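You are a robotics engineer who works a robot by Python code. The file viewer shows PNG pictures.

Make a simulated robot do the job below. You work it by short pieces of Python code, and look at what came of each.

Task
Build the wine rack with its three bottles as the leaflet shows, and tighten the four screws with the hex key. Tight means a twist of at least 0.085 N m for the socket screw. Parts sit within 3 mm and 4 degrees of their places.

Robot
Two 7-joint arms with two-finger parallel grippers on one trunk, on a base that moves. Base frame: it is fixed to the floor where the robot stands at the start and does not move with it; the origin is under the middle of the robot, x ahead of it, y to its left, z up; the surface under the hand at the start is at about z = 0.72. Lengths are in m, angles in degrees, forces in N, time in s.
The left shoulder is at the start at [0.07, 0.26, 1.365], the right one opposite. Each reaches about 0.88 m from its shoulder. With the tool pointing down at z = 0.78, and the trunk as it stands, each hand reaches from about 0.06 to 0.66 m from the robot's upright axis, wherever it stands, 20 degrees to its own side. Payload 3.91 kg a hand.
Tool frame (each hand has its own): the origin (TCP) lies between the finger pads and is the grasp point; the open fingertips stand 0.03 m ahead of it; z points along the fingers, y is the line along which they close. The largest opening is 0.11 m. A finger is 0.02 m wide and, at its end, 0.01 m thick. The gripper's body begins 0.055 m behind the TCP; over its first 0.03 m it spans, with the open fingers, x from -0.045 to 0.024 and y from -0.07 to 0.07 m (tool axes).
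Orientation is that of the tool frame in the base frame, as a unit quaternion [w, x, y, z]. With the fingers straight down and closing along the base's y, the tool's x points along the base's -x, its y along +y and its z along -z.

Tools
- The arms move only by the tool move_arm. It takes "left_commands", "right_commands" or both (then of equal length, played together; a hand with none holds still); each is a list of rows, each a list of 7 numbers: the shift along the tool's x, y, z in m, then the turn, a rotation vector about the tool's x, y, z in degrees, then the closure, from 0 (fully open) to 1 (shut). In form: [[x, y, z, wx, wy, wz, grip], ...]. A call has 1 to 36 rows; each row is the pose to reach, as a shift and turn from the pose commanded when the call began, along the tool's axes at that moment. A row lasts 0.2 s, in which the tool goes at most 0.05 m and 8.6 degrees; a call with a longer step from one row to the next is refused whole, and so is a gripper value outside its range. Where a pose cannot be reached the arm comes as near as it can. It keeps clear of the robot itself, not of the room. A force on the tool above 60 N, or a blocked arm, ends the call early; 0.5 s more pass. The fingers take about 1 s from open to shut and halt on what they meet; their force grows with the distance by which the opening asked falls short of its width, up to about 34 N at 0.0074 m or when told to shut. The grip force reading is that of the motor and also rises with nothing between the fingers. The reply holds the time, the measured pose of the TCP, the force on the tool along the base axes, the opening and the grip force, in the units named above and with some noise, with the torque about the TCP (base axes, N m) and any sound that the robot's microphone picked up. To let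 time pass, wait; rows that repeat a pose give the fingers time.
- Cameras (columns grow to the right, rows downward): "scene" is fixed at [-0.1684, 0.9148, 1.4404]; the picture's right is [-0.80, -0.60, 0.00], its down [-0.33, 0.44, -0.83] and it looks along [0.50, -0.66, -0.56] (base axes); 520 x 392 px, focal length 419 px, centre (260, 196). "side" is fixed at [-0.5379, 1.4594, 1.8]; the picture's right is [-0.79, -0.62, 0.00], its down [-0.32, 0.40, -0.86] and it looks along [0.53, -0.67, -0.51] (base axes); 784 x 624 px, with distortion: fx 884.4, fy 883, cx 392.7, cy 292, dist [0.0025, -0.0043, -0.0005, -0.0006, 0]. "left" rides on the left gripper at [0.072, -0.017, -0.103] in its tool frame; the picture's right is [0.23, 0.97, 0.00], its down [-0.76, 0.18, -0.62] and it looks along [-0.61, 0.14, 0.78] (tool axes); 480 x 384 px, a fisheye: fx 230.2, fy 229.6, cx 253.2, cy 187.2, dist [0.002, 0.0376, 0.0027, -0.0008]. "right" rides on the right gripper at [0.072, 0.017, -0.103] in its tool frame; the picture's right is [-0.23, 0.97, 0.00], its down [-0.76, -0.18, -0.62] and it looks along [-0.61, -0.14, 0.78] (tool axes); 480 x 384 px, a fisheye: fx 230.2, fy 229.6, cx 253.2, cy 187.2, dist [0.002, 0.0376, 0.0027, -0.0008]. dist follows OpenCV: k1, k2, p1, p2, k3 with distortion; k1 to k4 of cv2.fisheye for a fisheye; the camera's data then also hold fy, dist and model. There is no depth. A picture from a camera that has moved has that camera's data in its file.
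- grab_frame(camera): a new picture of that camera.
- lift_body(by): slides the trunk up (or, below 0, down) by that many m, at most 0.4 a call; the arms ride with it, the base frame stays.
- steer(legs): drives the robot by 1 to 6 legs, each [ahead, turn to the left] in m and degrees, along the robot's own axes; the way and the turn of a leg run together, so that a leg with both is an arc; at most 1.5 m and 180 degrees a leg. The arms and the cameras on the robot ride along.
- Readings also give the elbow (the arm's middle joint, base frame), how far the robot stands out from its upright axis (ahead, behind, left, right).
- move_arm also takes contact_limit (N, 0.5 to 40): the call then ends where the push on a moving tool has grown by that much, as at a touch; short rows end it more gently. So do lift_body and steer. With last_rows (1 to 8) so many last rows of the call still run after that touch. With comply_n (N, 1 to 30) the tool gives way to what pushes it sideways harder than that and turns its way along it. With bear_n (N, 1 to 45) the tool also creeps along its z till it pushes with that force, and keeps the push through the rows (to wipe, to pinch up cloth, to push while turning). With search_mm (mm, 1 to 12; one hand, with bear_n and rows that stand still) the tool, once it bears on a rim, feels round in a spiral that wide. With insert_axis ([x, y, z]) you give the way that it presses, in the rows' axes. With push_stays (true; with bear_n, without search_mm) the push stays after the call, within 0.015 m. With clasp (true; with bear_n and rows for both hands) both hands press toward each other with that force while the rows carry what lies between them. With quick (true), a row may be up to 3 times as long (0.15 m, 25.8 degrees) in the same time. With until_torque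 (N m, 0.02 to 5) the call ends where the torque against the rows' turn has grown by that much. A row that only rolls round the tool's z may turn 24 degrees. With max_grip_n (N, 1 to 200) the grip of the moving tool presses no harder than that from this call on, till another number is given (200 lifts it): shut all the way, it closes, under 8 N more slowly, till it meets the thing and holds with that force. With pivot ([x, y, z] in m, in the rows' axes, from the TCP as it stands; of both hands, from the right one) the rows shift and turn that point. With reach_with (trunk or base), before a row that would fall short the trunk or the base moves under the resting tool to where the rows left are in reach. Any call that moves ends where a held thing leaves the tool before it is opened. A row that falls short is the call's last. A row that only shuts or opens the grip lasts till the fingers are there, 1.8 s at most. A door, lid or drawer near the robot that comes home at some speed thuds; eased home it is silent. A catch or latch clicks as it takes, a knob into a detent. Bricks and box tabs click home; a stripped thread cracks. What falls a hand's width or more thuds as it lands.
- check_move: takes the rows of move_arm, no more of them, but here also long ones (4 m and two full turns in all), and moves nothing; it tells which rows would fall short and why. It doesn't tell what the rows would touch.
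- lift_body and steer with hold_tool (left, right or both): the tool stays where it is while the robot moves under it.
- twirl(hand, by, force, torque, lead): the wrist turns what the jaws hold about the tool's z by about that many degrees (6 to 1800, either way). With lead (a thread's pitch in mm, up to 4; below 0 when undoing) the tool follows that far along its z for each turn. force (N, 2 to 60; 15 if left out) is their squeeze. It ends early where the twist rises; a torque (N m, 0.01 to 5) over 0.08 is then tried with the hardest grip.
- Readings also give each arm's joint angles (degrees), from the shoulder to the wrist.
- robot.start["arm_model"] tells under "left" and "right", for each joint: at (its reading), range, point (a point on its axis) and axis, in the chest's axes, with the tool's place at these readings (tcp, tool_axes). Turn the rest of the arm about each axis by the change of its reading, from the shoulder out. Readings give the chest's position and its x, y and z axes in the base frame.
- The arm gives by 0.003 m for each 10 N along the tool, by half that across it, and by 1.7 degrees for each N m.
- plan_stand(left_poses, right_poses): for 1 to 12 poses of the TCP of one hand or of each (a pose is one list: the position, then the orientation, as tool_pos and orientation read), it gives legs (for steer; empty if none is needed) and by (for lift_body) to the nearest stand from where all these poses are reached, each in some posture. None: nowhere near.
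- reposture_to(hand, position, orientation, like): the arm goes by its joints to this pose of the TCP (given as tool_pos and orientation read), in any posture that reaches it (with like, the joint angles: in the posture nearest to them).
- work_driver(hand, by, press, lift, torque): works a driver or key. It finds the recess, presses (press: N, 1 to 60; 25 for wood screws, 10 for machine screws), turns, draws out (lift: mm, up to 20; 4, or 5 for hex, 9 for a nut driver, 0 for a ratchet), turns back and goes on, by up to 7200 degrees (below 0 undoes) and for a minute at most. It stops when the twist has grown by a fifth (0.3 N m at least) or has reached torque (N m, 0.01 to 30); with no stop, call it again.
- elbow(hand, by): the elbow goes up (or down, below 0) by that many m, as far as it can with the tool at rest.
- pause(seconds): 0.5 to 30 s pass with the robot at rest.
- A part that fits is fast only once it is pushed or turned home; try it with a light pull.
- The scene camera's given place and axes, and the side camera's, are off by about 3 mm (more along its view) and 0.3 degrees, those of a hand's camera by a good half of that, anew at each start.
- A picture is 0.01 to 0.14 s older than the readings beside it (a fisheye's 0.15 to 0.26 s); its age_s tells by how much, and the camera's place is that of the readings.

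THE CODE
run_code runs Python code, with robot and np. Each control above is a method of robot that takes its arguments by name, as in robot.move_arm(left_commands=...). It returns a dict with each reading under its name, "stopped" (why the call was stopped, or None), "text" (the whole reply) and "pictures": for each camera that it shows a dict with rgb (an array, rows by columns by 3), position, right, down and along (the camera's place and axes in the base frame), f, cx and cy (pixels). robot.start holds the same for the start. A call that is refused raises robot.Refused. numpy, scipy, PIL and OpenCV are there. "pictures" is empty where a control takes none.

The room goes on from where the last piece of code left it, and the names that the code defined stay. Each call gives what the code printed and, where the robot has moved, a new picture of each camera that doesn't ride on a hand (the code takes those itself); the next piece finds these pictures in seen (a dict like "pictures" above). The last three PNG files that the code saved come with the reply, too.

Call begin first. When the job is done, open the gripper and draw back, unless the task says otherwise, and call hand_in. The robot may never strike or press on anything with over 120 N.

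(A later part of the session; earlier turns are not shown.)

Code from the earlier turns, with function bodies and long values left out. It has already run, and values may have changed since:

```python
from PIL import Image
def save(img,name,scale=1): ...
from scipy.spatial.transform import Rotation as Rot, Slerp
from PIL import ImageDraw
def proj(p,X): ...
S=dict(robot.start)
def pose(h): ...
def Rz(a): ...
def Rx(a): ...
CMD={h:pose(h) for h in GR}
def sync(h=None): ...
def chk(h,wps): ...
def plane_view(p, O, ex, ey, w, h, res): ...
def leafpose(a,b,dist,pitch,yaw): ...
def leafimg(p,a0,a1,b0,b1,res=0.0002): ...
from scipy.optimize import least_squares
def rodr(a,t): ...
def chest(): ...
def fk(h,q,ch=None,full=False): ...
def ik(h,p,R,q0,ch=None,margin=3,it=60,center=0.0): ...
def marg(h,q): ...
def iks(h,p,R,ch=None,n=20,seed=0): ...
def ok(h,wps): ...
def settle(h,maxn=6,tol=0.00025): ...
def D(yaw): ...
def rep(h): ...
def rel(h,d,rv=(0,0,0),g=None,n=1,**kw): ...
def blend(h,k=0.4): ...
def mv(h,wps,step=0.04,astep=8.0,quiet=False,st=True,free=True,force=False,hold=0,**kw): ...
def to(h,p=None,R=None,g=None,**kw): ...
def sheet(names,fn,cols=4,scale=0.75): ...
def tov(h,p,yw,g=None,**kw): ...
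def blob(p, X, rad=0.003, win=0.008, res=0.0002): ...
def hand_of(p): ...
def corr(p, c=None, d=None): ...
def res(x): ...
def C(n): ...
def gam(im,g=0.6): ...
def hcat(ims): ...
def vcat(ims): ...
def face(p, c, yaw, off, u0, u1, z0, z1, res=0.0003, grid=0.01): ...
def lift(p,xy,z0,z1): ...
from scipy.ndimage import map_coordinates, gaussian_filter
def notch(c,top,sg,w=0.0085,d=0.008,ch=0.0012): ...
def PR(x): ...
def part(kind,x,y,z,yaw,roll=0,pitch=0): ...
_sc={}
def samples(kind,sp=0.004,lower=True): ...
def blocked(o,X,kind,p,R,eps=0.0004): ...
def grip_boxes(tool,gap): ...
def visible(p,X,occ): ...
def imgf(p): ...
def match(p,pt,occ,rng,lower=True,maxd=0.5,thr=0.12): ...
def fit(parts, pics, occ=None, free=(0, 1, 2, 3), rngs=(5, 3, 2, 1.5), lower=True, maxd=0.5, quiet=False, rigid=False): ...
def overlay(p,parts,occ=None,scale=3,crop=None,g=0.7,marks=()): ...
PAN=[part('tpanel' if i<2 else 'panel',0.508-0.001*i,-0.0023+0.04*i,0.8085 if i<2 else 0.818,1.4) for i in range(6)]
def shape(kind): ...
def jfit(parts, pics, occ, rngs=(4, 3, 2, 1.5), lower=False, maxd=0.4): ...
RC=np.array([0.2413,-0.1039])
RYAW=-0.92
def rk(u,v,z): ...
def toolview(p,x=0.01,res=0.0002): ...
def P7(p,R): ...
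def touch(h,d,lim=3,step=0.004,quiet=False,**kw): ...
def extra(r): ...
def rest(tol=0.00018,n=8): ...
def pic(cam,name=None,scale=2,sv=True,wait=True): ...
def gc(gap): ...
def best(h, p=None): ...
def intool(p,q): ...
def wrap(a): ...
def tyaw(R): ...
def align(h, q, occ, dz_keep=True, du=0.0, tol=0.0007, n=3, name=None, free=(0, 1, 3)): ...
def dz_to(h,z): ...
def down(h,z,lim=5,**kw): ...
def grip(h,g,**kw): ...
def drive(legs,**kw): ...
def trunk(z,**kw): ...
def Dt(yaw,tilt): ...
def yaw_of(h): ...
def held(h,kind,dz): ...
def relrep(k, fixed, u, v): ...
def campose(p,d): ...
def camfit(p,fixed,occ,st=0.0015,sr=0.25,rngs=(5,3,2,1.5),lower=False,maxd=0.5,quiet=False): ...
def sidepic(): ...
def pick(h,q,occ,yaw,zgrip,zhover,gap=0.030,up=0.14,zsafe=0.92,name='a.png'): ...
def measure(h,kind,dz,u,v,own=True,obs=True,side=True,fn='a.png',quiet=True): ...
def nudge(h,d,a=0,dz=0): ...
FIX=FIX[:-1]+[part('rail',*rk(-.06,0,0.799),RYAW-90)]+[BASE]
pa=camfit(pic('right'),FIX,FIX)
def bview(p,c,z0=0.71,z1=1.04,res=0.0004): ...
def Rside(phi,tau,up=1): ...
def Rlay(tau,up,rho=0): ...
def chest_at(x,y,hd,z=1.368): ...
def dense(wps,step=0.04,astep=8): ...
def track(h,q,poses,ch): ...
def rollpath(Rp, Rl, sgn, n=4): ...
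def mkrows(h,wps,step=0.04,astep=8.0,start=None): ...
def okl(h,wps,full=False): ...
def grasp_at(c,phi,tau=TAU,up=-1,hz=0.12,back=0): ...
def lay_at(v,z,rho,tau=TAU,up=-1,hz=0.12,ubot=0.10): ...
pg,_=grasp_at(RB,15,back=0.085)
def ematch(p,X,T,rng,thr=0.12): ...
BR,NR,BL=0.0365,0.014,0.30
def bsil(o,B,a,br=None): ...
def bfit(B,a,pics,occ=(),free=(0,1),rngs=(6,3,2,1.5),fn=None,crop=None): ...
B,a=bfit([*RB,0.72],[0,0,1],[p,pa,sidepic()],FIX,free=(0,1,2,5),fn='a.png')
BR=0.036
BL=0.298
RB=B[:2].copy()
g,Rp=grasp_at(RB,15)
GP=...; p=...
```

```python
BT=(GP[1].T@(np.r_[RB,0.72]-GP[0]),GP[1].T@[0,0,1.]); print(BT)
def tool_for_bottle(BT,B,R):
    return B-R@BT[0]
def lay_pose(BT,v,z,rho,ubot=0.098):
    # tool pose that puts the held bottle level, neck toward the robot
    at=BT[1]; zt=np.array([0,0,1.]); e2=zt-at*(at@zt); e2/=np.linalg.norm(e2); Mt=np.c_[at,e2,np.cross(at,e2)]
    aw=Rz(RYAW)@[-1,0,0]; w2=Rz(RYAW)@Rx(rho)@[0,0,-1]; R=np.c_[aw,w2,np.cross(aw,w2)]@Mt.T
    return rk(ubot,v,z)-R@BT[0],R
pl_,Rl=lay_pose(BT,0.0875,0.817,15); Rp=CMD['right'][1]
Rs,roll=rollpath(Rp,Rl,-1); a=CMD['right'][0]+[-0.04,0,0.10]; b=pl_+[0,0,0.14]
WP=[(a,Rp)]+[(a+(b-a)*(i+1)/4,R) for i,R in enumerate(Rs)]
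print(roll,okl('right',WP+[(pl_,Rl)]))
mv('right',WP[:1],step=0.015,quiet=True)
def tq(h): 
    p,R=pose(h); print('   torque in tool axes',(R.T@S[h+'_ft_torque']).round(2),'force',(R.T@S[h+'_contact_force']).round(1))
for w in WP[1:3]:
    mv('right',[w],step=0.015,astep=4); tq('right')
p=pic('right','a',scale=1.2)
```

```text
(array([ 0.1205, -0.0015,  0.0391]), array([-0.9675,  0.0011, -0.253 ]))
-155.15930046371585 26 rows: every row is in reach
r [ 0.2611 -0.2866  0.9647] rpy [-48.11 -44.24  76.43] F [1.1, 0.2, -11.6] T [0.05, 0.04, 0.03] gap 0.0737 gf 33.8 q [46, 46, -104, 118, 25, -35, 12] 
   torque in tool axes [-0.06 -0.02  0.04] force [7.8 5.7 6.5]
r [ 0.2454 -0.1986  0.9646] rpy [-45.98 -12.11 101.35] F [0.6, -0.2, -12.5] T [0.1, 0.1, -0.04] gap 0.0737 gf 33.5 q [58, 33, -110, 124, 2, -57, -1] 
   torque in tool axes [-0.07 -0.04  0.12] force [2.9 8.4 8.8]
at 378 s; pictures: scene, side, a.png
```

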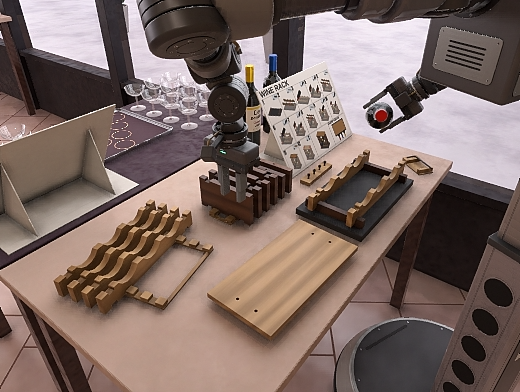

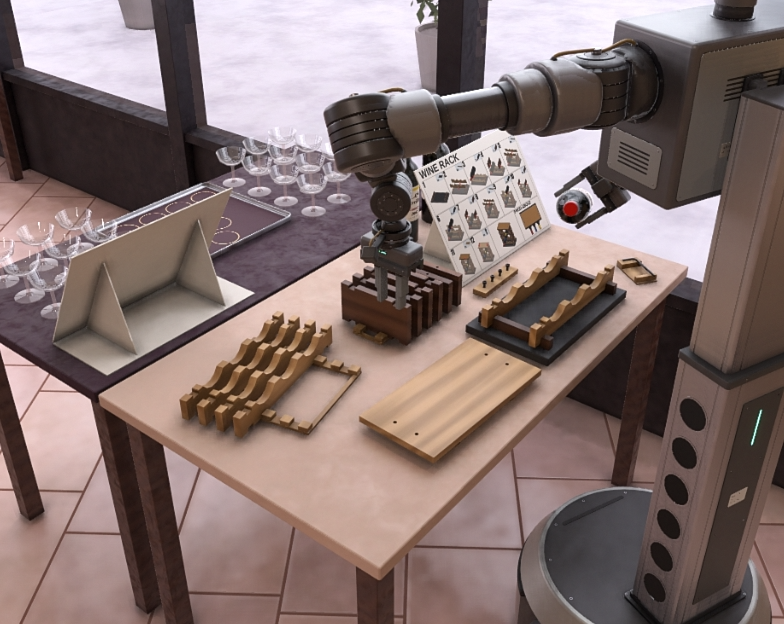

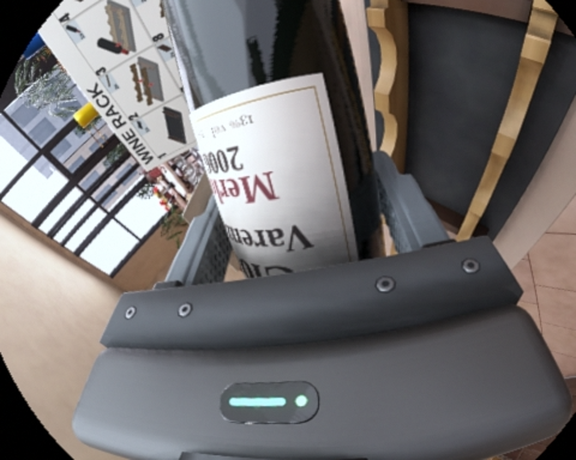

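```python
mv('right',WP[3:],step=0.015,astep=4); tq('right')
mv('right',[(pl_+[0,0,0.022],Rl)],step=0.012)
print(okl('left',[([0.27,0.25,0.93],D(-90)),([0.22,0.17,0.88],Dt(-90,30))]))
mv('left',[([0.27,0.25,0.93],D(-90),1),([0.22,0.17,0.88],Dt(-90,30),1)])
def bmeas(h,BT,obs=True,fn='a.png',own=False):
    t,R=pose(h); o='left' if h=='right' else 'right'; ps=[sidepic()]
    if obs: ps.append(camfit(pic(o),FIX,FIX+[BOCC(t+R@BT[0],R@BT[1])],quiet=True))
    B,a=bfit(t+R@BT[0],R@BT[1],ps,FIX,free=(0,1,2,3,4),fn=fn); brep(B,a); return B,a
def BOCC(B,a): 
    c=B+a*0.11; return part((0.22,0.066,0.066),c[0],c[1],c[2]+0.033,RYAW)
def brep(B,a):
    M=Rz(-RYAW); b=M@(B-np.r_[RC,0]); aa=M@a; m=b+aa*0.1
    print('  rack frame: bottom u %.4f tip u %.4f | at the middle v %.4f z %.4f | yaw %.2f pitch %.2f'%(b[0],(b+aa*BL)[0],m[1],m[2],np.degrees(np.arctan2(-aa[1],-aa[0])),np.degrees(np.arcsin(aa[2]))))
import inspect
_b=bsil
def bsil(o,B,a,br=None):
    X,T=_b(o,B,a,br); X[-23:]+=a*0.0025; return X,T
B,a=bmeas('right',BT)
```

```text
r [ 0.2131 -0.0191  0.9627] rpy [-15.59  14.16 174.91] F [0.0, -0.7, -11.5] T [-0.01, 0.13, 0.04] gap 0.0737 gf 33.8 q [79, -12, -115, 110, -58, -34, 6] 
   torque in tool axes [-0.01 -0.14 -0.01] force [-2.8  3.7 10.6]
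r [ 0.2159 -0.019   0.8467] rpy [-15.48  14.15 174.8 ] F [-0.4, -0.2, -11.7] T [-0.03, 0.1, 0.0] gap 0.0737 gf 34.3 q [63, -9, -121, 93, -44, -39, -18] 
7 rows: every row is in reach
l [0.222  0.1706 0.8809] rpy [ -0.11 -29.9  -89.89] F [-0.6, -0.6, 0.9] T [-0.02, 0.0, 0.0] gap 0.0 gf 26.8 q [47, 69, -117, 126, -4, -26, 40] 
bottle [ 0.3426 -0.0211  0.8401] [-0.9996  0.0256  0.0118] r 0.0360 n 129 med 0.12
  rack frame: bottom u 0.1000 tip u -0.1980 | at the middle v 0.0853 z 0.8413 | yaw -0.55 pitch 0.68
at 392 s; pictures: scene, side, a.png
```

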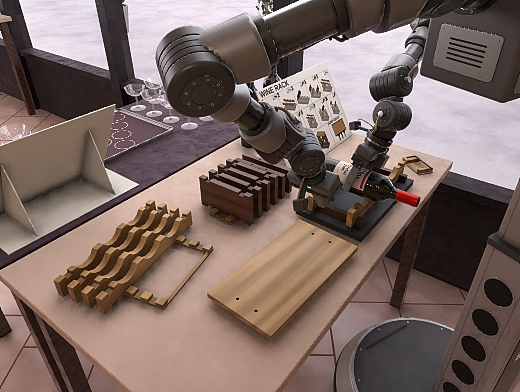

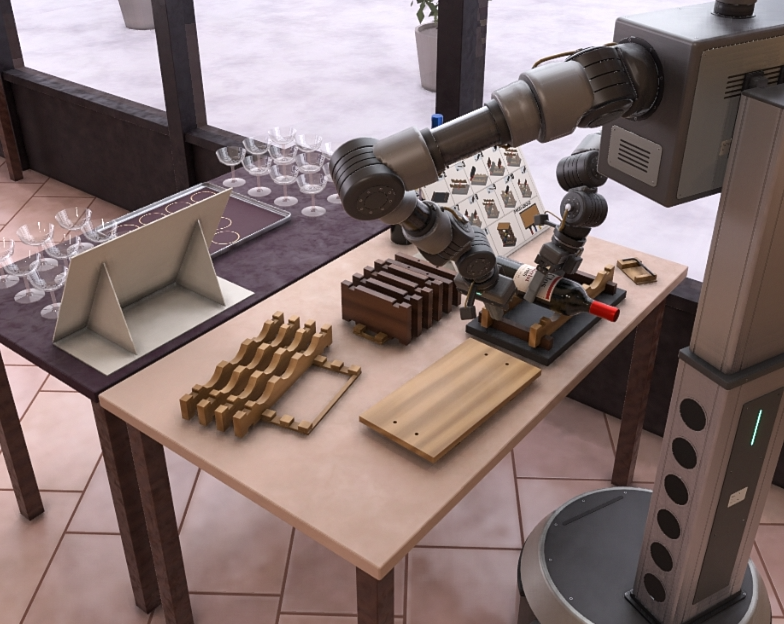

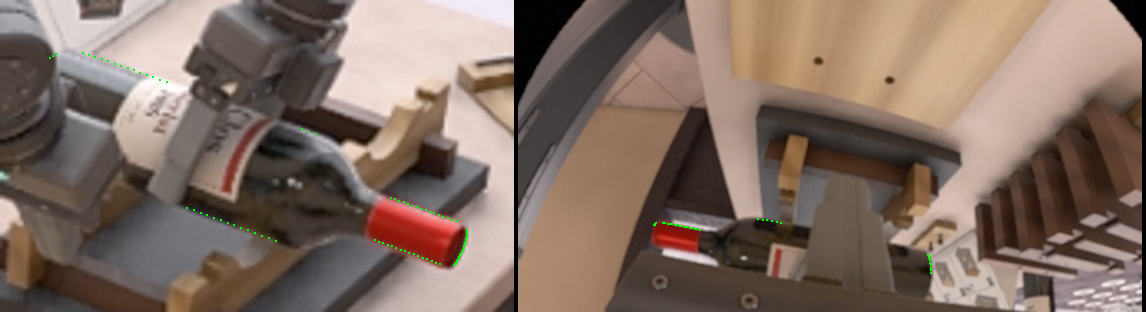

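```python
def bcorrect(h,B,a,v,utip=-0.200,k=1.0):
    M=Rz(RYAW); at=M@[-1,0,0]; ax=np.cross(a,at); dR=Rot.from_rotvec(ax*k).as_matrix(); m=B+a*0.12
    tgt=rk(utip+BL-0.12,v,m[2]); t,R=CMD[h]; to(h,m+dR@(t-m)+(tgt-m)*k,dR@R,free=False,quiet=True)
bcorrect('right',B,a,0.0875)
touch('right',[0,0,-0.032],lim=13,step=0.002)
B,a=bmeas('right',BT,fn=None)
```

```text
! stopped in row 15 (right hand): the force on the tool changed by as much as was asked; the commanded pose now lies on the row's line, as far along as the tool got []
touch [ 0.2119 -0.0182  0.8231] [0.6, 1.5, -8.9] -> r [ 0.2119 -0.0182  0.8231] rpy [-15.45  14.8  175.3 ] F [0.4, 1.1, -8.9] T [0.0, 0.2, -0.06] gap 0.0737 gf 34.2 q [59, -8, -120, 90, -41, -40, -24] 
bottle [ 0.3406 -0.0179  0.8208] [-0.9998  0.0147 -0.0131] r 0.0360 n 148 med 0.30
  rack frame: bottom u 0.0979 tip u -0.2001 | at the middle v 0.0875 z 0.8195 | yaw 0.08 pitch -0.75
at 400 s; pictures: scene, side
```

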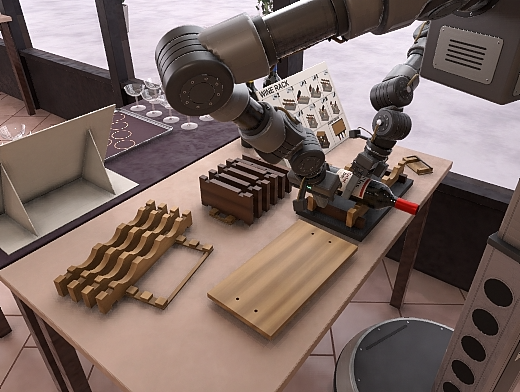

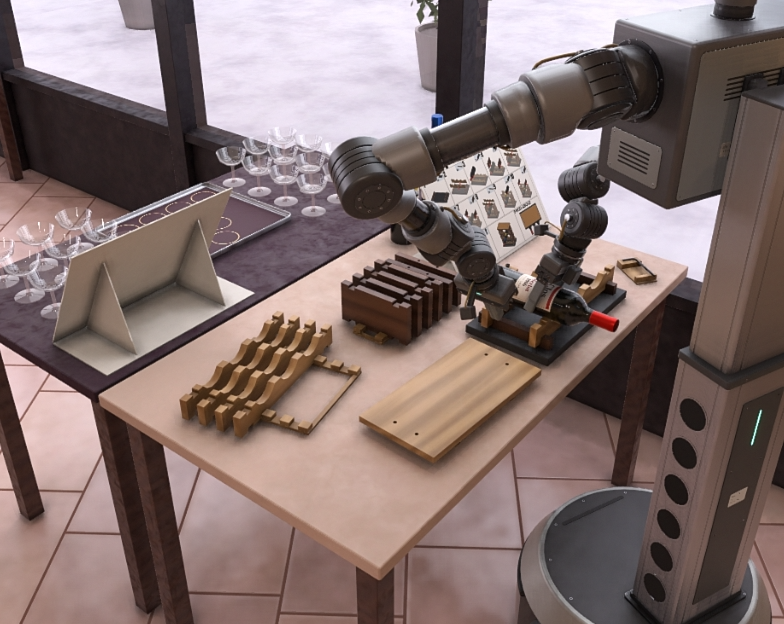

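```python
to('right',CMD['right'][0]+[0,0,-0.0022],free=False)
grip('right',gc(0.080)); grip('right',gc(0.098))
t,R=CMD['right']; mv('right',[(t-R[:,2]*0.09,R)],step=0.015,contact_limit=5)
to('left',[0.25,0.25,0.95],D(-90),quiet=True)
tov('right',[0.22,-0.04,0.96],-270,g=0)
p=camfit(pic('right'),FIX,FIX+[BOCC(B,a)]); s=sidepic()
B,a=bfit(B,a,[s,p],FIX,free=(0,1,2,3,4),fn='a.png'); brep(B,a)
```

```text
r [ 0.2119 -0.0181  0.8229] rpy [-15.46  14.78 175.19] F [1.9, 1.9, -1.9] T [-0.03, 0.2, -0.05] gap 0.0737 gf 33.8 q [59, -8, -120, 89, -41, -40, -24] 
r [ 0.2125 -0.0175  0.8227] rpy [-15.46  14.91 175.29] F [0.1, -0.8, -0.1] T [0.0, -0.01, 0.0] gap 0.0798 gf 0.0 q [59, -8, -120, 90, -41, -40, -24] 
r [ 0.2126 -0.0173  0.8225] rpy [-15.46  14.91 175.29] F [-0.1, 0.2, 1.4] T [-0.03, 0.03, 0.02] gap 0.0975 gf 0.1 q [59, -8, -120, 90, -41, -40, -25] 
r [ 0.1891 -0.0397  0.904 ] rpy [-15.26  14.88 175.9 ] F [-0.3, -0.7, -0.4] T [0.0, 0.02, 0.0] gap 0.0975 gf 0.0 q [66, -5, -114, 108, -58, -44, -7] 
r [ 0.2205 -0.0418  0.9613] rpy [ 0.    0.   90.32] F [-0.4, -0.4, 0.4] T [0.01, 0.0, 0.01] gap 0.1099 gf 0.1 q [81, -18, -111, 95, -73, -10, 91] 
cam moved mm [ 0.  -0.6 -0.7] deg [ 0.2  -0.26  0.04] n 253 med 0.14
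bottle [ 0.3408 -0.0172  0.8201] [-0.9999  0.007  -0.0096] r 0.0360 n 269 med 0.31
  rack frame: bottom u 0.0981 tip u -0.1999 | at the middle v 0.0874 z 0.8192 | yaw 0.52 pitch -0.55
at 419 s; pictures: scene, side, a.png
```

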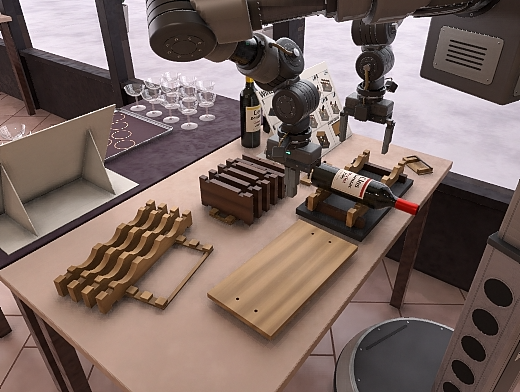

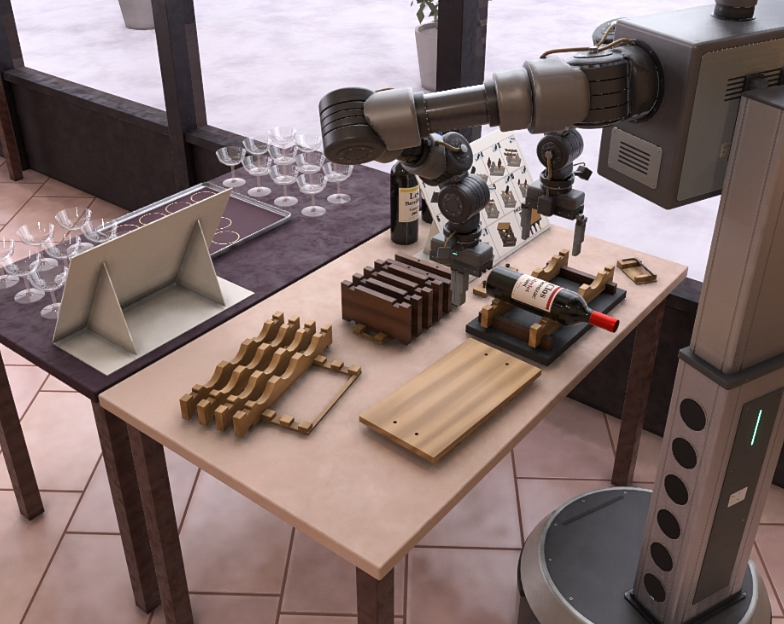

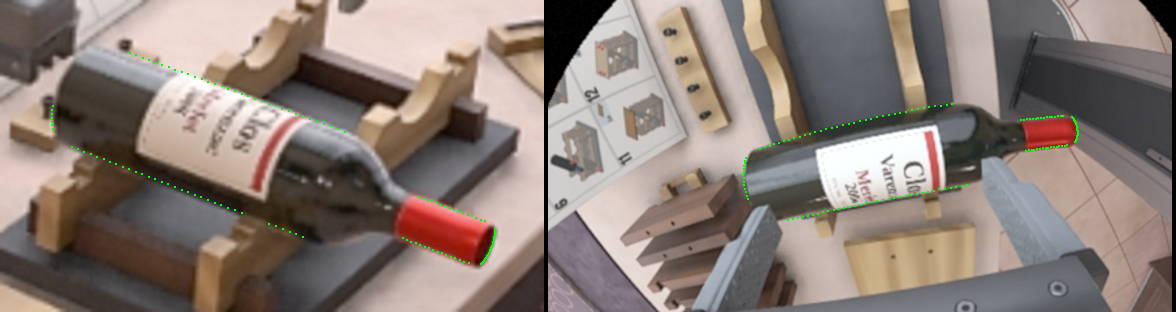

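```python
p1,R1=leafpose(0.355,0.255,0.165,48,5)
wps=[([0.24,-0.25,0.96],D(-300)),([0.30,-0.42,0.92],Dt(-340,25)),(p1,R1)]
print(okl('right',wps))
mv('right',wps)
qs=[pic('right','lf5',sv=False)]+[pic('right',wait=False) for i in range(3)]
im=np.mean([leafimg(q,0.28,0.42,0.20,0.30,0.0001).astype(float) for q in qs],0); LF5=im
save(im.astype(np.uint8),'a.png',0.8)
```

```text
cam [ 0.3378 -0.4462  0.8258] tcp [ 0.4635 -0.4522  0.8104] clear 0.011
15 rows: every row is in reach
r [ 0.4657 -0.45    0.8104] rpy [  0.02 -48.1    5.01] F [0.0, 0.7, -0.8] T [-0.01, 0.03, 0.02] gap 0.1099 gf 0.0 q [54, 16, -101, 37, -2, 0, 83]
at 425 s; pictures: scene, side, a.png
```

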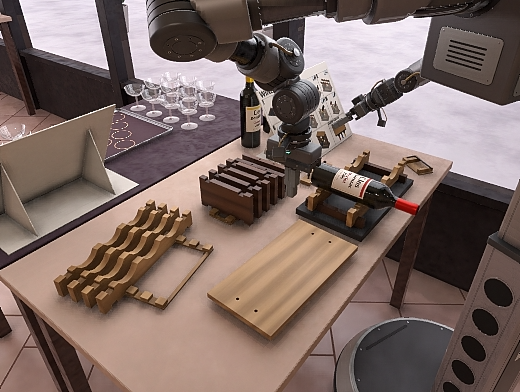

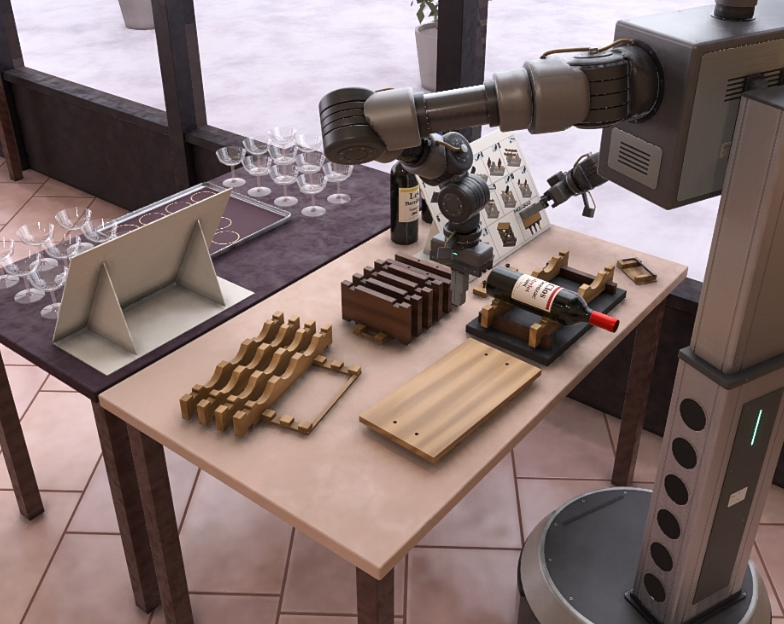

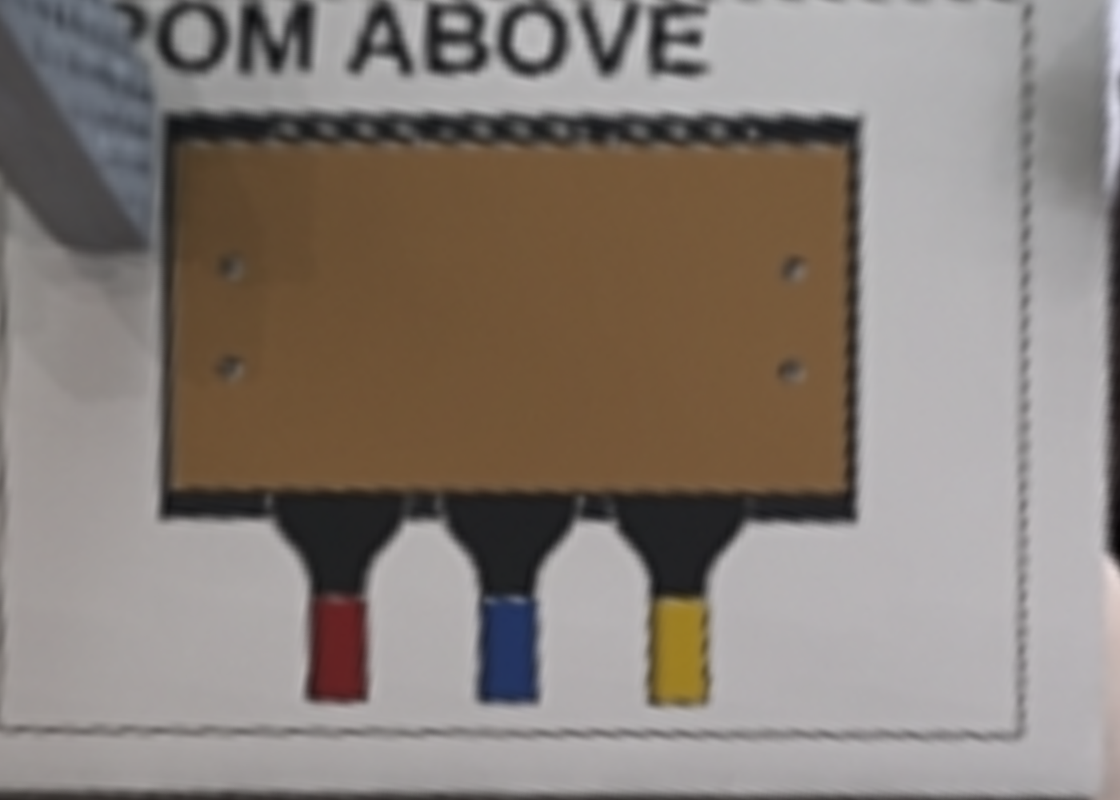

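```python
mv('right',[([0.36,-0.44,0.88],Dt(-350,35)),([0.20,-0.40,0.98],Dt(-300,20),1)],quiet=True)
BOT=[BOCC(B,a)]
for q in PAN[2:]: q['x'][2]=0.8245; q['x'][3]=1.43
PAN[4]['x'][:2]=[0.5038,0.1573]; PAN[5]['x'][:2]=[0.5028,0.1972]
o=pick('left',PAN[5],PAN,-178.6,0.823,0.872,gap=0.028,up=0.15,zsafe=0.96)
```

```text
align: part [0.5027 0.1979 0.8245 1.1522] off mm [0.4 2.5] deg -0.53
 align: part [0.5038 0.198  0.8245 0.9514] off mm [-0.   0.7] deg -0.07
l [0.5018 0.1986 0.8217] rpy [  -0.23    0.   -178.85] F [0.1, 0.2, 0.1] T [-0.03, -0.03, 0.03] gap 0.0156 gf 33.9 q [72, 41, -123, 72, -44, -1, -31] 
l [0.5026 0.1989 0.9732] rpy [  -0.23    0.   -178.85] F [0.5, -0.4, -2.2] T [-0.02, 0.04, -0.01] gap 0.0156 gf 34.0 q [90, 50, -120, 93, -60, -1, -24] 
panel [   0.5022    0.1963    0.9706 -178.2647    0.        3.1545] n 38 med 0.17 moved [ 0.38 -0.42 -4.34  0.6   0.    3.15]
in hand [0.4 0.4 1.5] expected dz 2.8
at 451 s; pictures: scene, side, a.png
```

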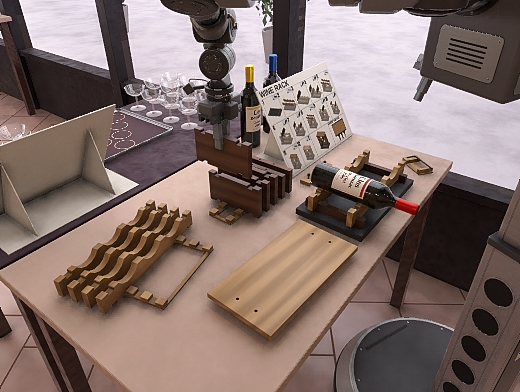

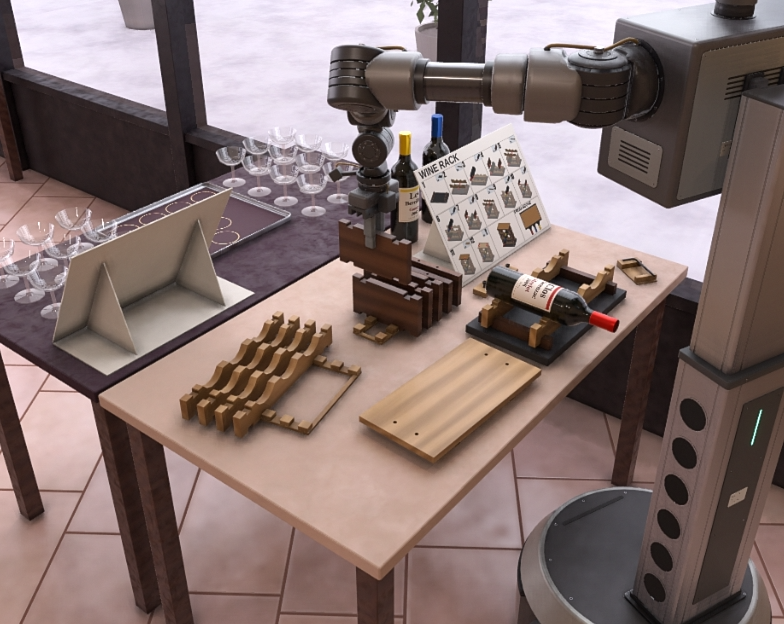

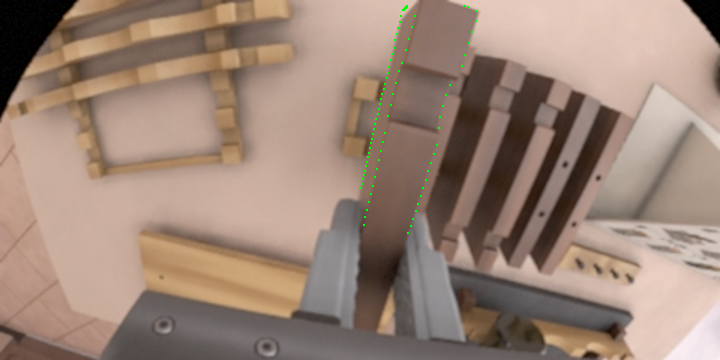

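```python
p=pic('left'); t,R=p['tool']
def tplane(p,zt,res=0.0001,x0=0.03,x1=0.10):
    t,R=p['tool']; im=Image.fromarray(plane_view(p,t+R@[x0,-0.02,zt],R[:,0],R[:,1],x1-x0,0.04,res)); im=gam(im); d=ImageDraw.Draw(im,'RGBA')
    for x in np.arange(x0,x1,0.005): c=(x-x0)/res; d.line([(c,0),(c,20)],fill=(0,255,255,255)); d.text((c,22),'%d'%round(x*1000),fill=(0,0,255))
    for y in(-0.008,0,0.008): r=(y+0.02)/res; d.line([(0,r),(30,r)],fill=(0,255,255,255))
    return im
hcat([tplane(p,-0.0028),tplane(p,0.0052)]).save('a.png')
s=sidepic(); k=held('left','panel',0.0028); fit([k],[s],free=(0,1,3,5),maxd=3,rngs=(3,2,1.5))
overlay(s,[k],scale=6,crop=(325,205,425,295)).save('b.png')
```

```text
panel [   0.5014    0.2006    0.9761 -178.6289    0.        0.3386] n 183 med 0.16 moved [-1.15  1.66  0.    0.23  0.    0.34]
at 452 s; pictures: scene, side, a.png, b.png
```

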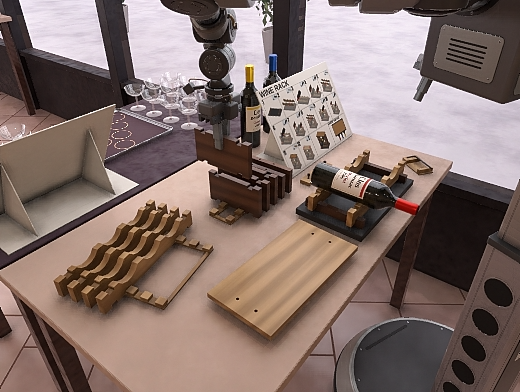

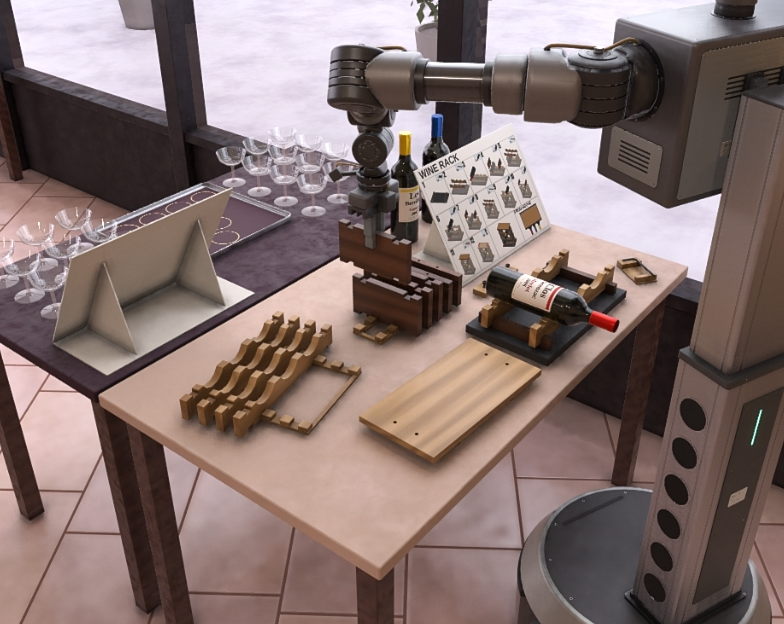

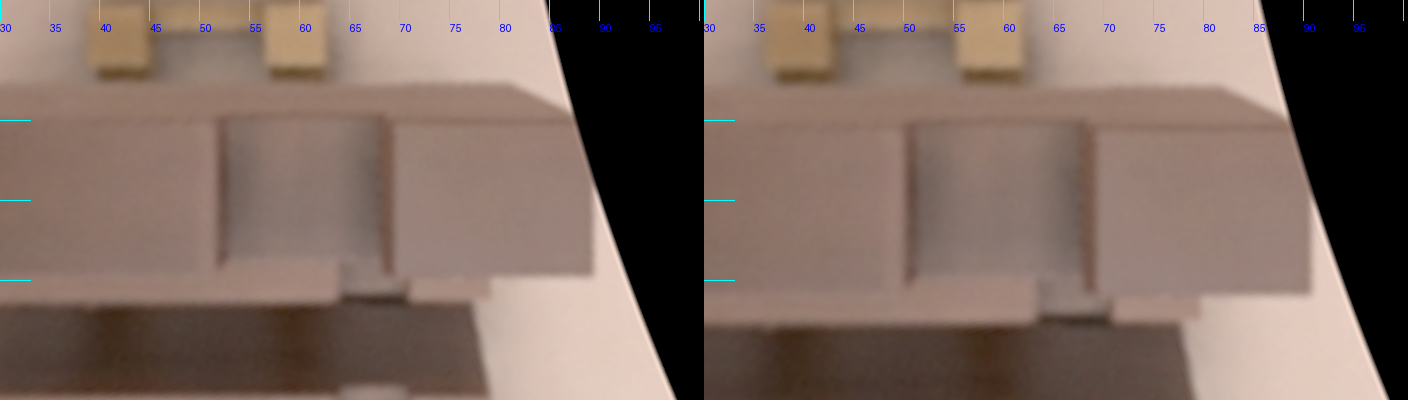

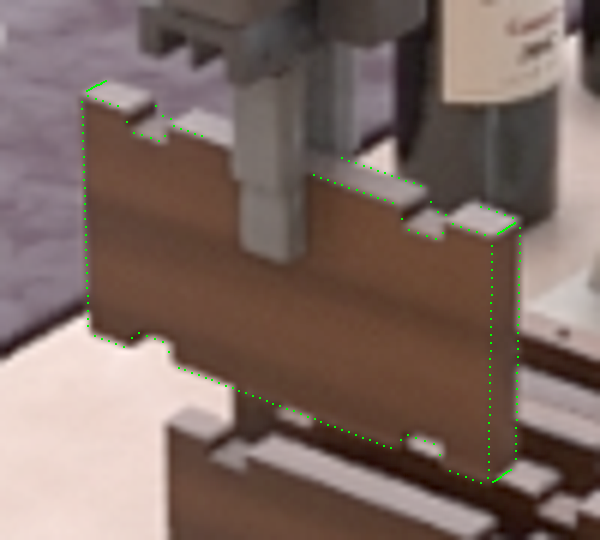

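```python
notch.__defaults__=(0.0083,0.008,0.0005)
_shape2=shape
def shape(kind):
    t,b,hw=_shape2(kind); return t,b,(0.0078 if isinstance(kind,str) else hw)
_samples=samples; _sc.clear(); _sc2={}
def samples(kind,sp=0.004,lower=True):
    key=(kind,sp,lower)
    if key not in _sc2:
        P,T=_samples(kind,sp,lower); cs={'rail':[-.145,.145],'panel':[-.06,.06],'strip':[-.06,.06]}.get(kind,[])
        E=[[c+s*0.0087,v,0] for c in cs for s in(-1,1) for v in np.linspace(-.005,.005,6)]
        _sc2[key]=(np.vstack([P,E]),np.vstack([T,[[0,1,0]]*len(E)])) if E else (P,T)
    return _sc2[key]
def measure(h,kind,dz,u,v,own=True,obs=True,side=True,fn='a.png',quiet=True,du=0):
    k=held(h,kind,dz); k['x'][:3]+=pose(h)[1][:,0]*du; o='left' if h=='right' else 'right'; ps=[]; occ=FIX+BOT+[k]
    if obs: ps.append(camfit(pic(o),FIX,occ,quiet=quiet))
    if own: ps.append(camfit(pic(h,wait=not ps),FIX,occ,quiet=quiet))
    if side: ps.append(sidepic())
    fit([k],ps,occ,free=(0,1,2,3,5),maxd=3,rngs=(4,3,2,1.5,1.5),quiet=quiet); d,z,a=relrep(k,FIX,u,v)
    print('  off mm',(d*1000).round(1),'top %.4f'%z,'yaw %.2f'%a,'pitch %.2f'%k['x'][5])
    if fn:
        c=proj(ps[-1],k['x'][:3]).astype(int)
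        hcat([overlay(p,FIX+[k],occ,scale=1.5) if 'tool' in p else overlay(p,FIX+[k],occ,scale=3,crop=(c[0]-70,c[1]-50,c[0]+70,c[1]+70)) for p in ps]).save(fn)
    return d,z,a,k
mv('left',[(rk(0.05,0.2,0.975),D(-180.9)),(rk(0,0.145,0.96),D(-180.9))],quiet=True)
sync('left'); to('left',rk(0,0.145,0.904),D(-180.92))
d,z,a,k=measure('left','panel',0.003,0,0.145,obs=False,quiet=False)
```

```text
l [0.2416 0.0417 0.9055] rpy [ -0.12   0.23 178.97] F [-0.5, -0.1, -2.1] T [-0.03, 0.01, -0.02] gap 0.0156 gf 34.0 q [75, 21, -121, 124, -66, -32, 31] 
cam moved mm [ 1.9  0.4 -1.3] deg [-0.12  0.1  -0.06] n 471 med 0.26
panel [  0.2429   0.0404   0.9087 178.9229   0.       0.4216] n 280 med 0.27 moved [ 1.32 -1.25  0.17 -0.05  0.    0.42]
  off mm [-0.7 -0.7] top 0.9087 yaw -0.16 pitch 0.42
at 459 s; pictures: scene, side, a.png
```

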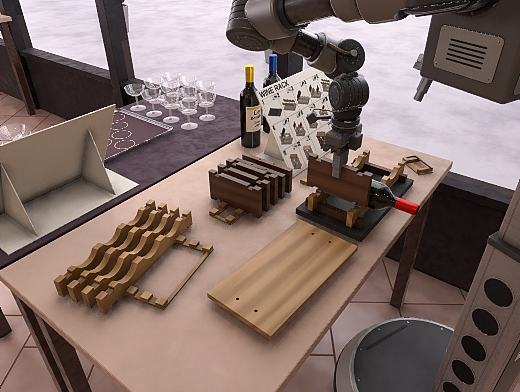

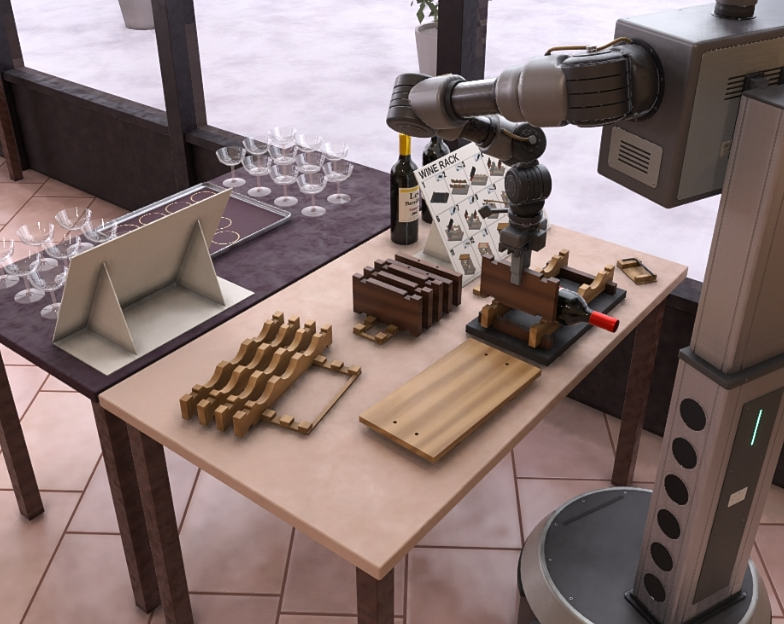

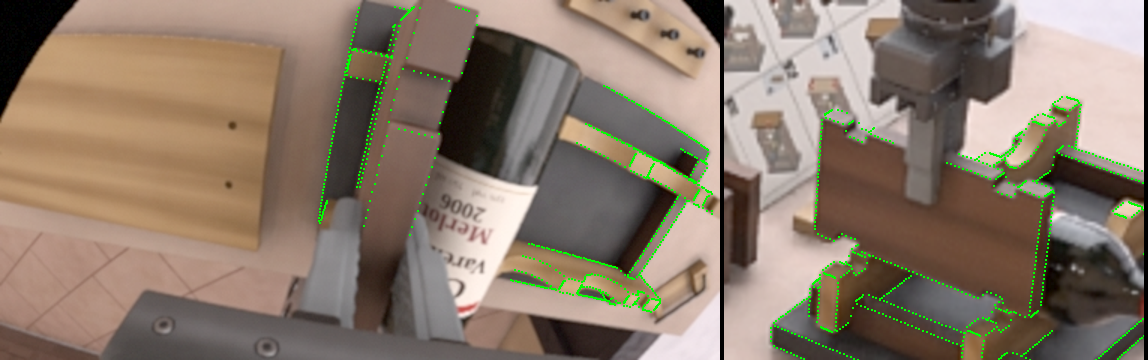

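```python
def seat(h,kind,dz,u,v,ztop,obs=False,tries=4,du=0):
    m=lambda fn=None: measure(h,kind,dz,u,v,obs=obs,fn=fn,du=du)
    d,z,a,k=m()
    for i in range(3):
        if np.linalg.norm(d)<0.0009 and abs(a)<0.3 and z<ztop+0.023: break
        nudge(h,d*0.9,a*0.7,min(0,ztop+0.021-z)); d,z,a,k=m()
    for i in range(tries):
        touch(h,[0,0,ztop-z-0.004],lim=7,step=0.002,comply_n=2)
        d,z,a,k=m('a.png')
        if z<ztop+0.0013: print('SEATED'); return True
        nudge(h,d,a*0.7,0.0005)
    return False
okk=seat('left','panel',0.003,0,0.145,0.8795)
```

```text
off mm [-0.8 -0.6] top 0.9088 yaw -0.15 pitch 0.49
  off mm [ 1.2 -0.3] top 0.8992 yaw 0.29 pitch 0.08
  off mm [-2.1  0.7] top 0.8995 yaw -0.01 pitch 0.17
  off mm [ 0.3 -0.3] top 0.8995 yaw 0.08 pitch 0.07
  ! stopped in row 13 (left hand): the force on the tool changed by as much as was asked; the commanded pose now lies on the row's line, as far along as the tool got []
touch [0.2418 0.0409 0.8754] [-1.3, 0.9, -0.8] -> l [0.2417 0.0409 0.8753] rpy [  0.    -0.11 178.85] F [-1.6, -0.4, -0.6] T [0.0, 0.04, 0.04] gap 0.0156 gf 34.3 q [71, 22, -121, 118, -63, -34, 25] 
  off mm [-0.6  0.3] top 0.8788 yaw -0.23 pitch 0.09
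SEATED
at 473 s; pictures: scene, side, a.png
```

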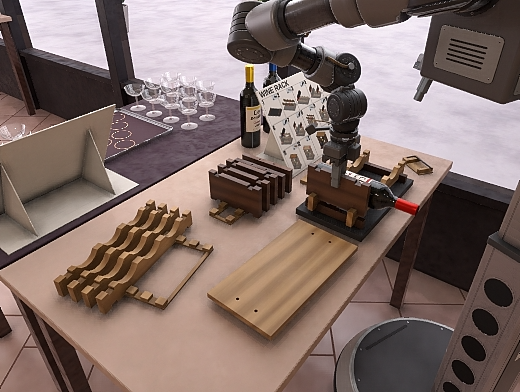

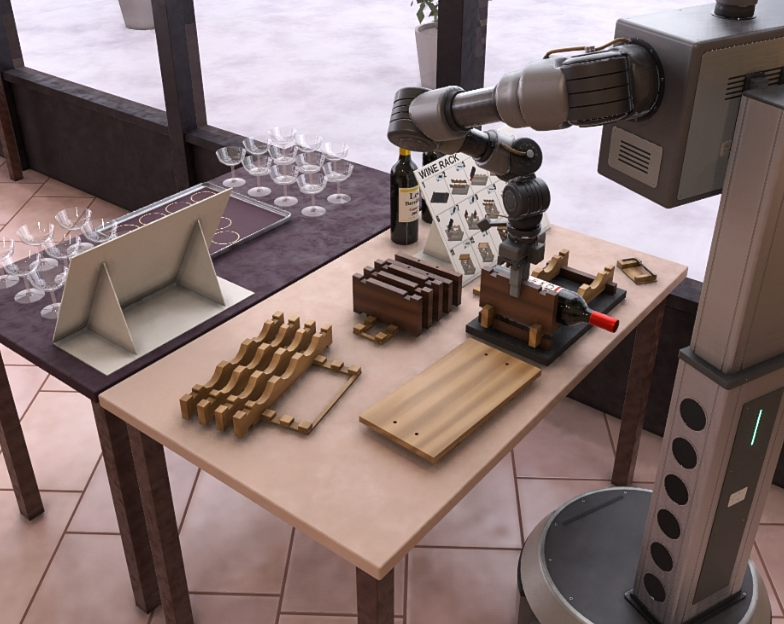

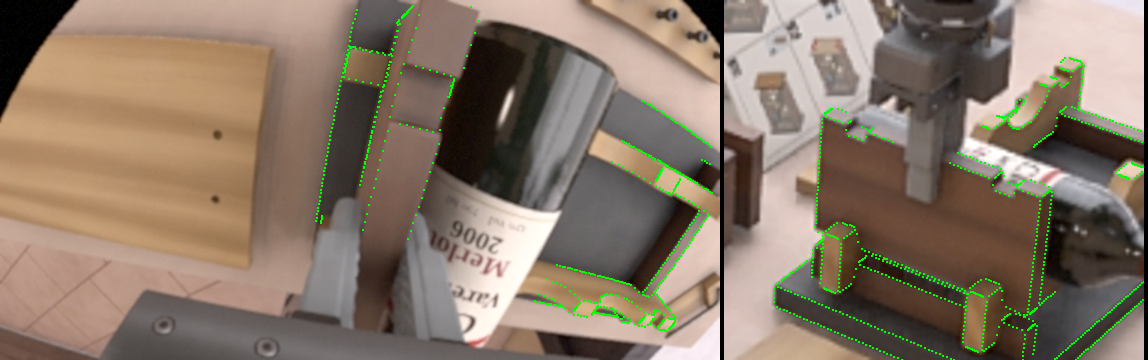

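```python
def release(h,gap=0.028,up=0.075):
    grip(h,gc(gap)); t,R=CMD[h]; mv(h,[(t+[0,0,0.04],R)],step=0.008,contact_limit=4,free=False,quiet=True,st=False)
    if S['stopped']: raise RuntimeError('touched while rising')
    to(h,t+[0,0,up],quiet=True)
def addfix(q): FIX.insert(len(FIX)-1,q)
release('left'); addfix(part('panel',*rk(0,0.145,0.879),RYAW))
o=pick('left',PAN[4],PAN[:5],-178.6,0.823,0.872,gap=0.028,up=0.18,zsafe=0.96)
W=[(rk(0.08,0.15,1.01),D(-180.9)),(rk(0,-0.145,1.01),D(-180.9)),(rk(0,-0.145,0.87),D(-180.9))]
print(okl('left',W))
```

```text
l [0.2418 0.0408 0.8752] rpy [  0.    -0.11 178.85] F [0.8, 1.1, 1.1] T [0.02, 0.01, -0.01] gap 0.0277 gf 0.0 q [71, 22, -121, 118, -63, -34, 24] 
 align: part [0.5043 0.1578 0.8245 1.0892] off mm [-1.3  2.2] deg -0.22
 align: part [0.5031 0.1573 0.8245 1.1004] off mm [-0.2  0.7] deg -0.16
l [0.5036 0.1596 0.8227] rpy [   0.12    0.23 -178.74] F [-0.4, 0.5, 0.5] T [-0.03, 0.01, 0.01] gap 0.0157 gf 34.1 q [70, 36, -120, 69, -46, -2, -30] 
l [0.5033 0.1595 1.0013] rpy [   0.12    0.23 -178.74] F [0.6, 1.3, -2.0] T [0.0, -0.04, 0.0] gap 0.0157 gf 33.8 q [91, 47, -116, 94, -65, -1, -20] 
panel [   0.5022    0.1593    1.0107 -179.3568    0.       -5.2479] n 51 med 0.21 moved [-0.25  0.79  7.26 -0.67  0.   -5.25]
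in hand [-0.2 -0.8 -9.1] expected dz 1.8
15 rows: every row is in reach
at 499 s; pictures: scene, side, a.png
```

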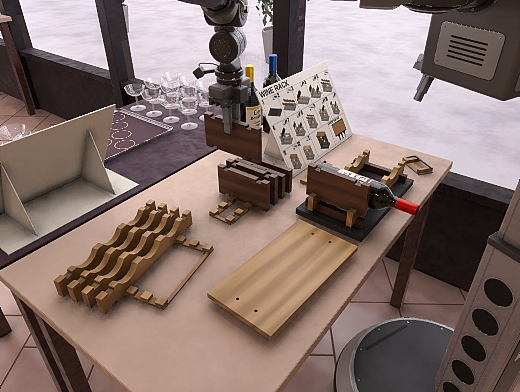

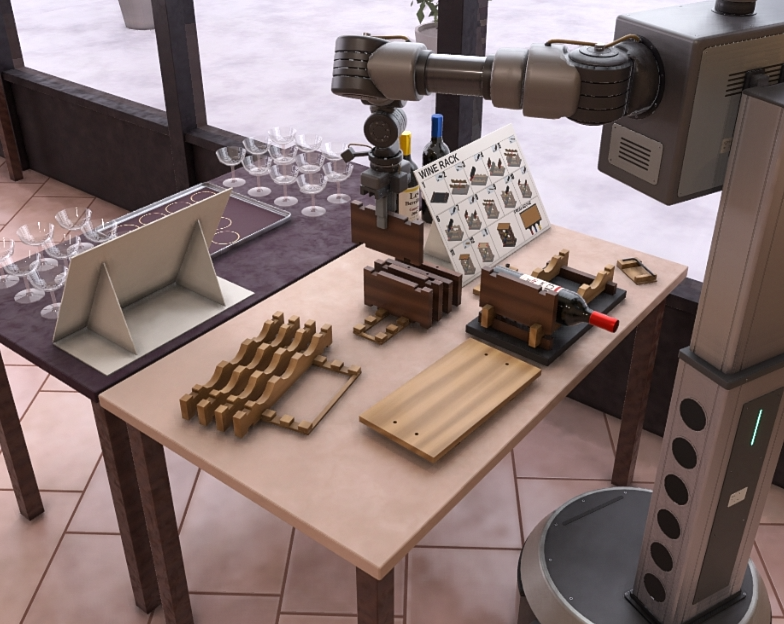

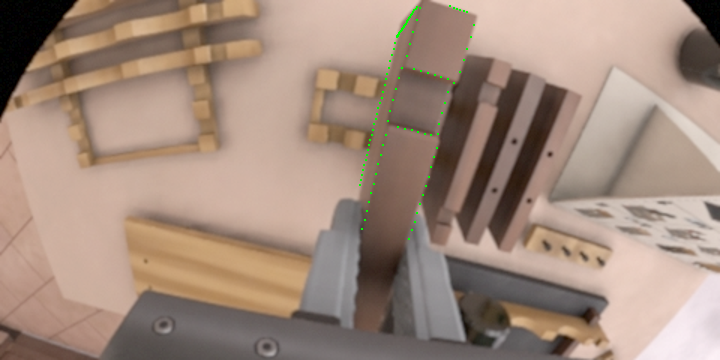

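```python
to('right',[0.15,-0.385,0.93],Dt(-300,35),quiet=True)
mv('left',W[:2],quiet=True); to('left',rk(0,-0.145,0.95),quiet=True)
sync('left'); to('left',rk(0,-0.145,0.905),D(-180.92))
okk=seat('left','panel',0.002,0,-0.145,0.879,obs=True)
```

```text
l [ 0.2373 -0.2492  0.9045] rpy [ -0.12   0.11 178.97] F [-0.5, 0.4, -1.5] T [-0.01, -0.02, 0.03] gap 0.0157 gf 33.4 q [74, -18, -116, 67, -65, -6, 19] 
  off mm [-1.6 -1.4] top 0.9086 yaw -0.47 pitch -0.35
  off mm [1.5 1.9] top 0.8993 yaw 0.60 pitch -0.24
  off mm [-0.7 -1.8] top 0.8997 yaw 0.07 pitch -0.20
  off mm [-0.  1.] top 0.8999 yaw 0.55 pitch -0.15
  ! stopped in row 10 (left hand): the force on the tool changed by as much as was asked; the commanded pose now lies on the row's line, as far along as the tool got []
touch [ 0.237  -0.2483  0.8834] [-0.1, -0.7, -1.4] -> l [ 0.2384 -0.2474  0.8839] rpy [ -0.23   0.34 179.43] F [-0.7, -1.1, -2.4] T [-0.03, 0.05, 0.0] gap 0.0157 gf 33.6 q [72, -19, -118, 64, -64, -7, 17] 
  off mm [-0.9  1.5] top 0.8868 yaw 0.76 pitch 0.71
  ! stopped in row 6 (left hand): the force on the tool changed by as much as was asked; the commanded pose now lies on the row's line, as far along as the tool got []
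touch [ 0.2386 -0.2499  0.8765] [-0.3, 0.9, -0.3] -> l [ 0.2385 -0.2498  0.8765] rpy [ -0.23   0.23 178.97] F [0.1, 0.1, 0.5] T [0.05, 0.04, 0.03] gap 0.0157 gf 33.5 q [70, -19, -117, 61, -64, -7, 14] 
  off mm [0.  0.1] top 0.8792 yaw 0.08 pitch -0.01
SEATED
at 530 s; pictures: scene, side, a.png
```

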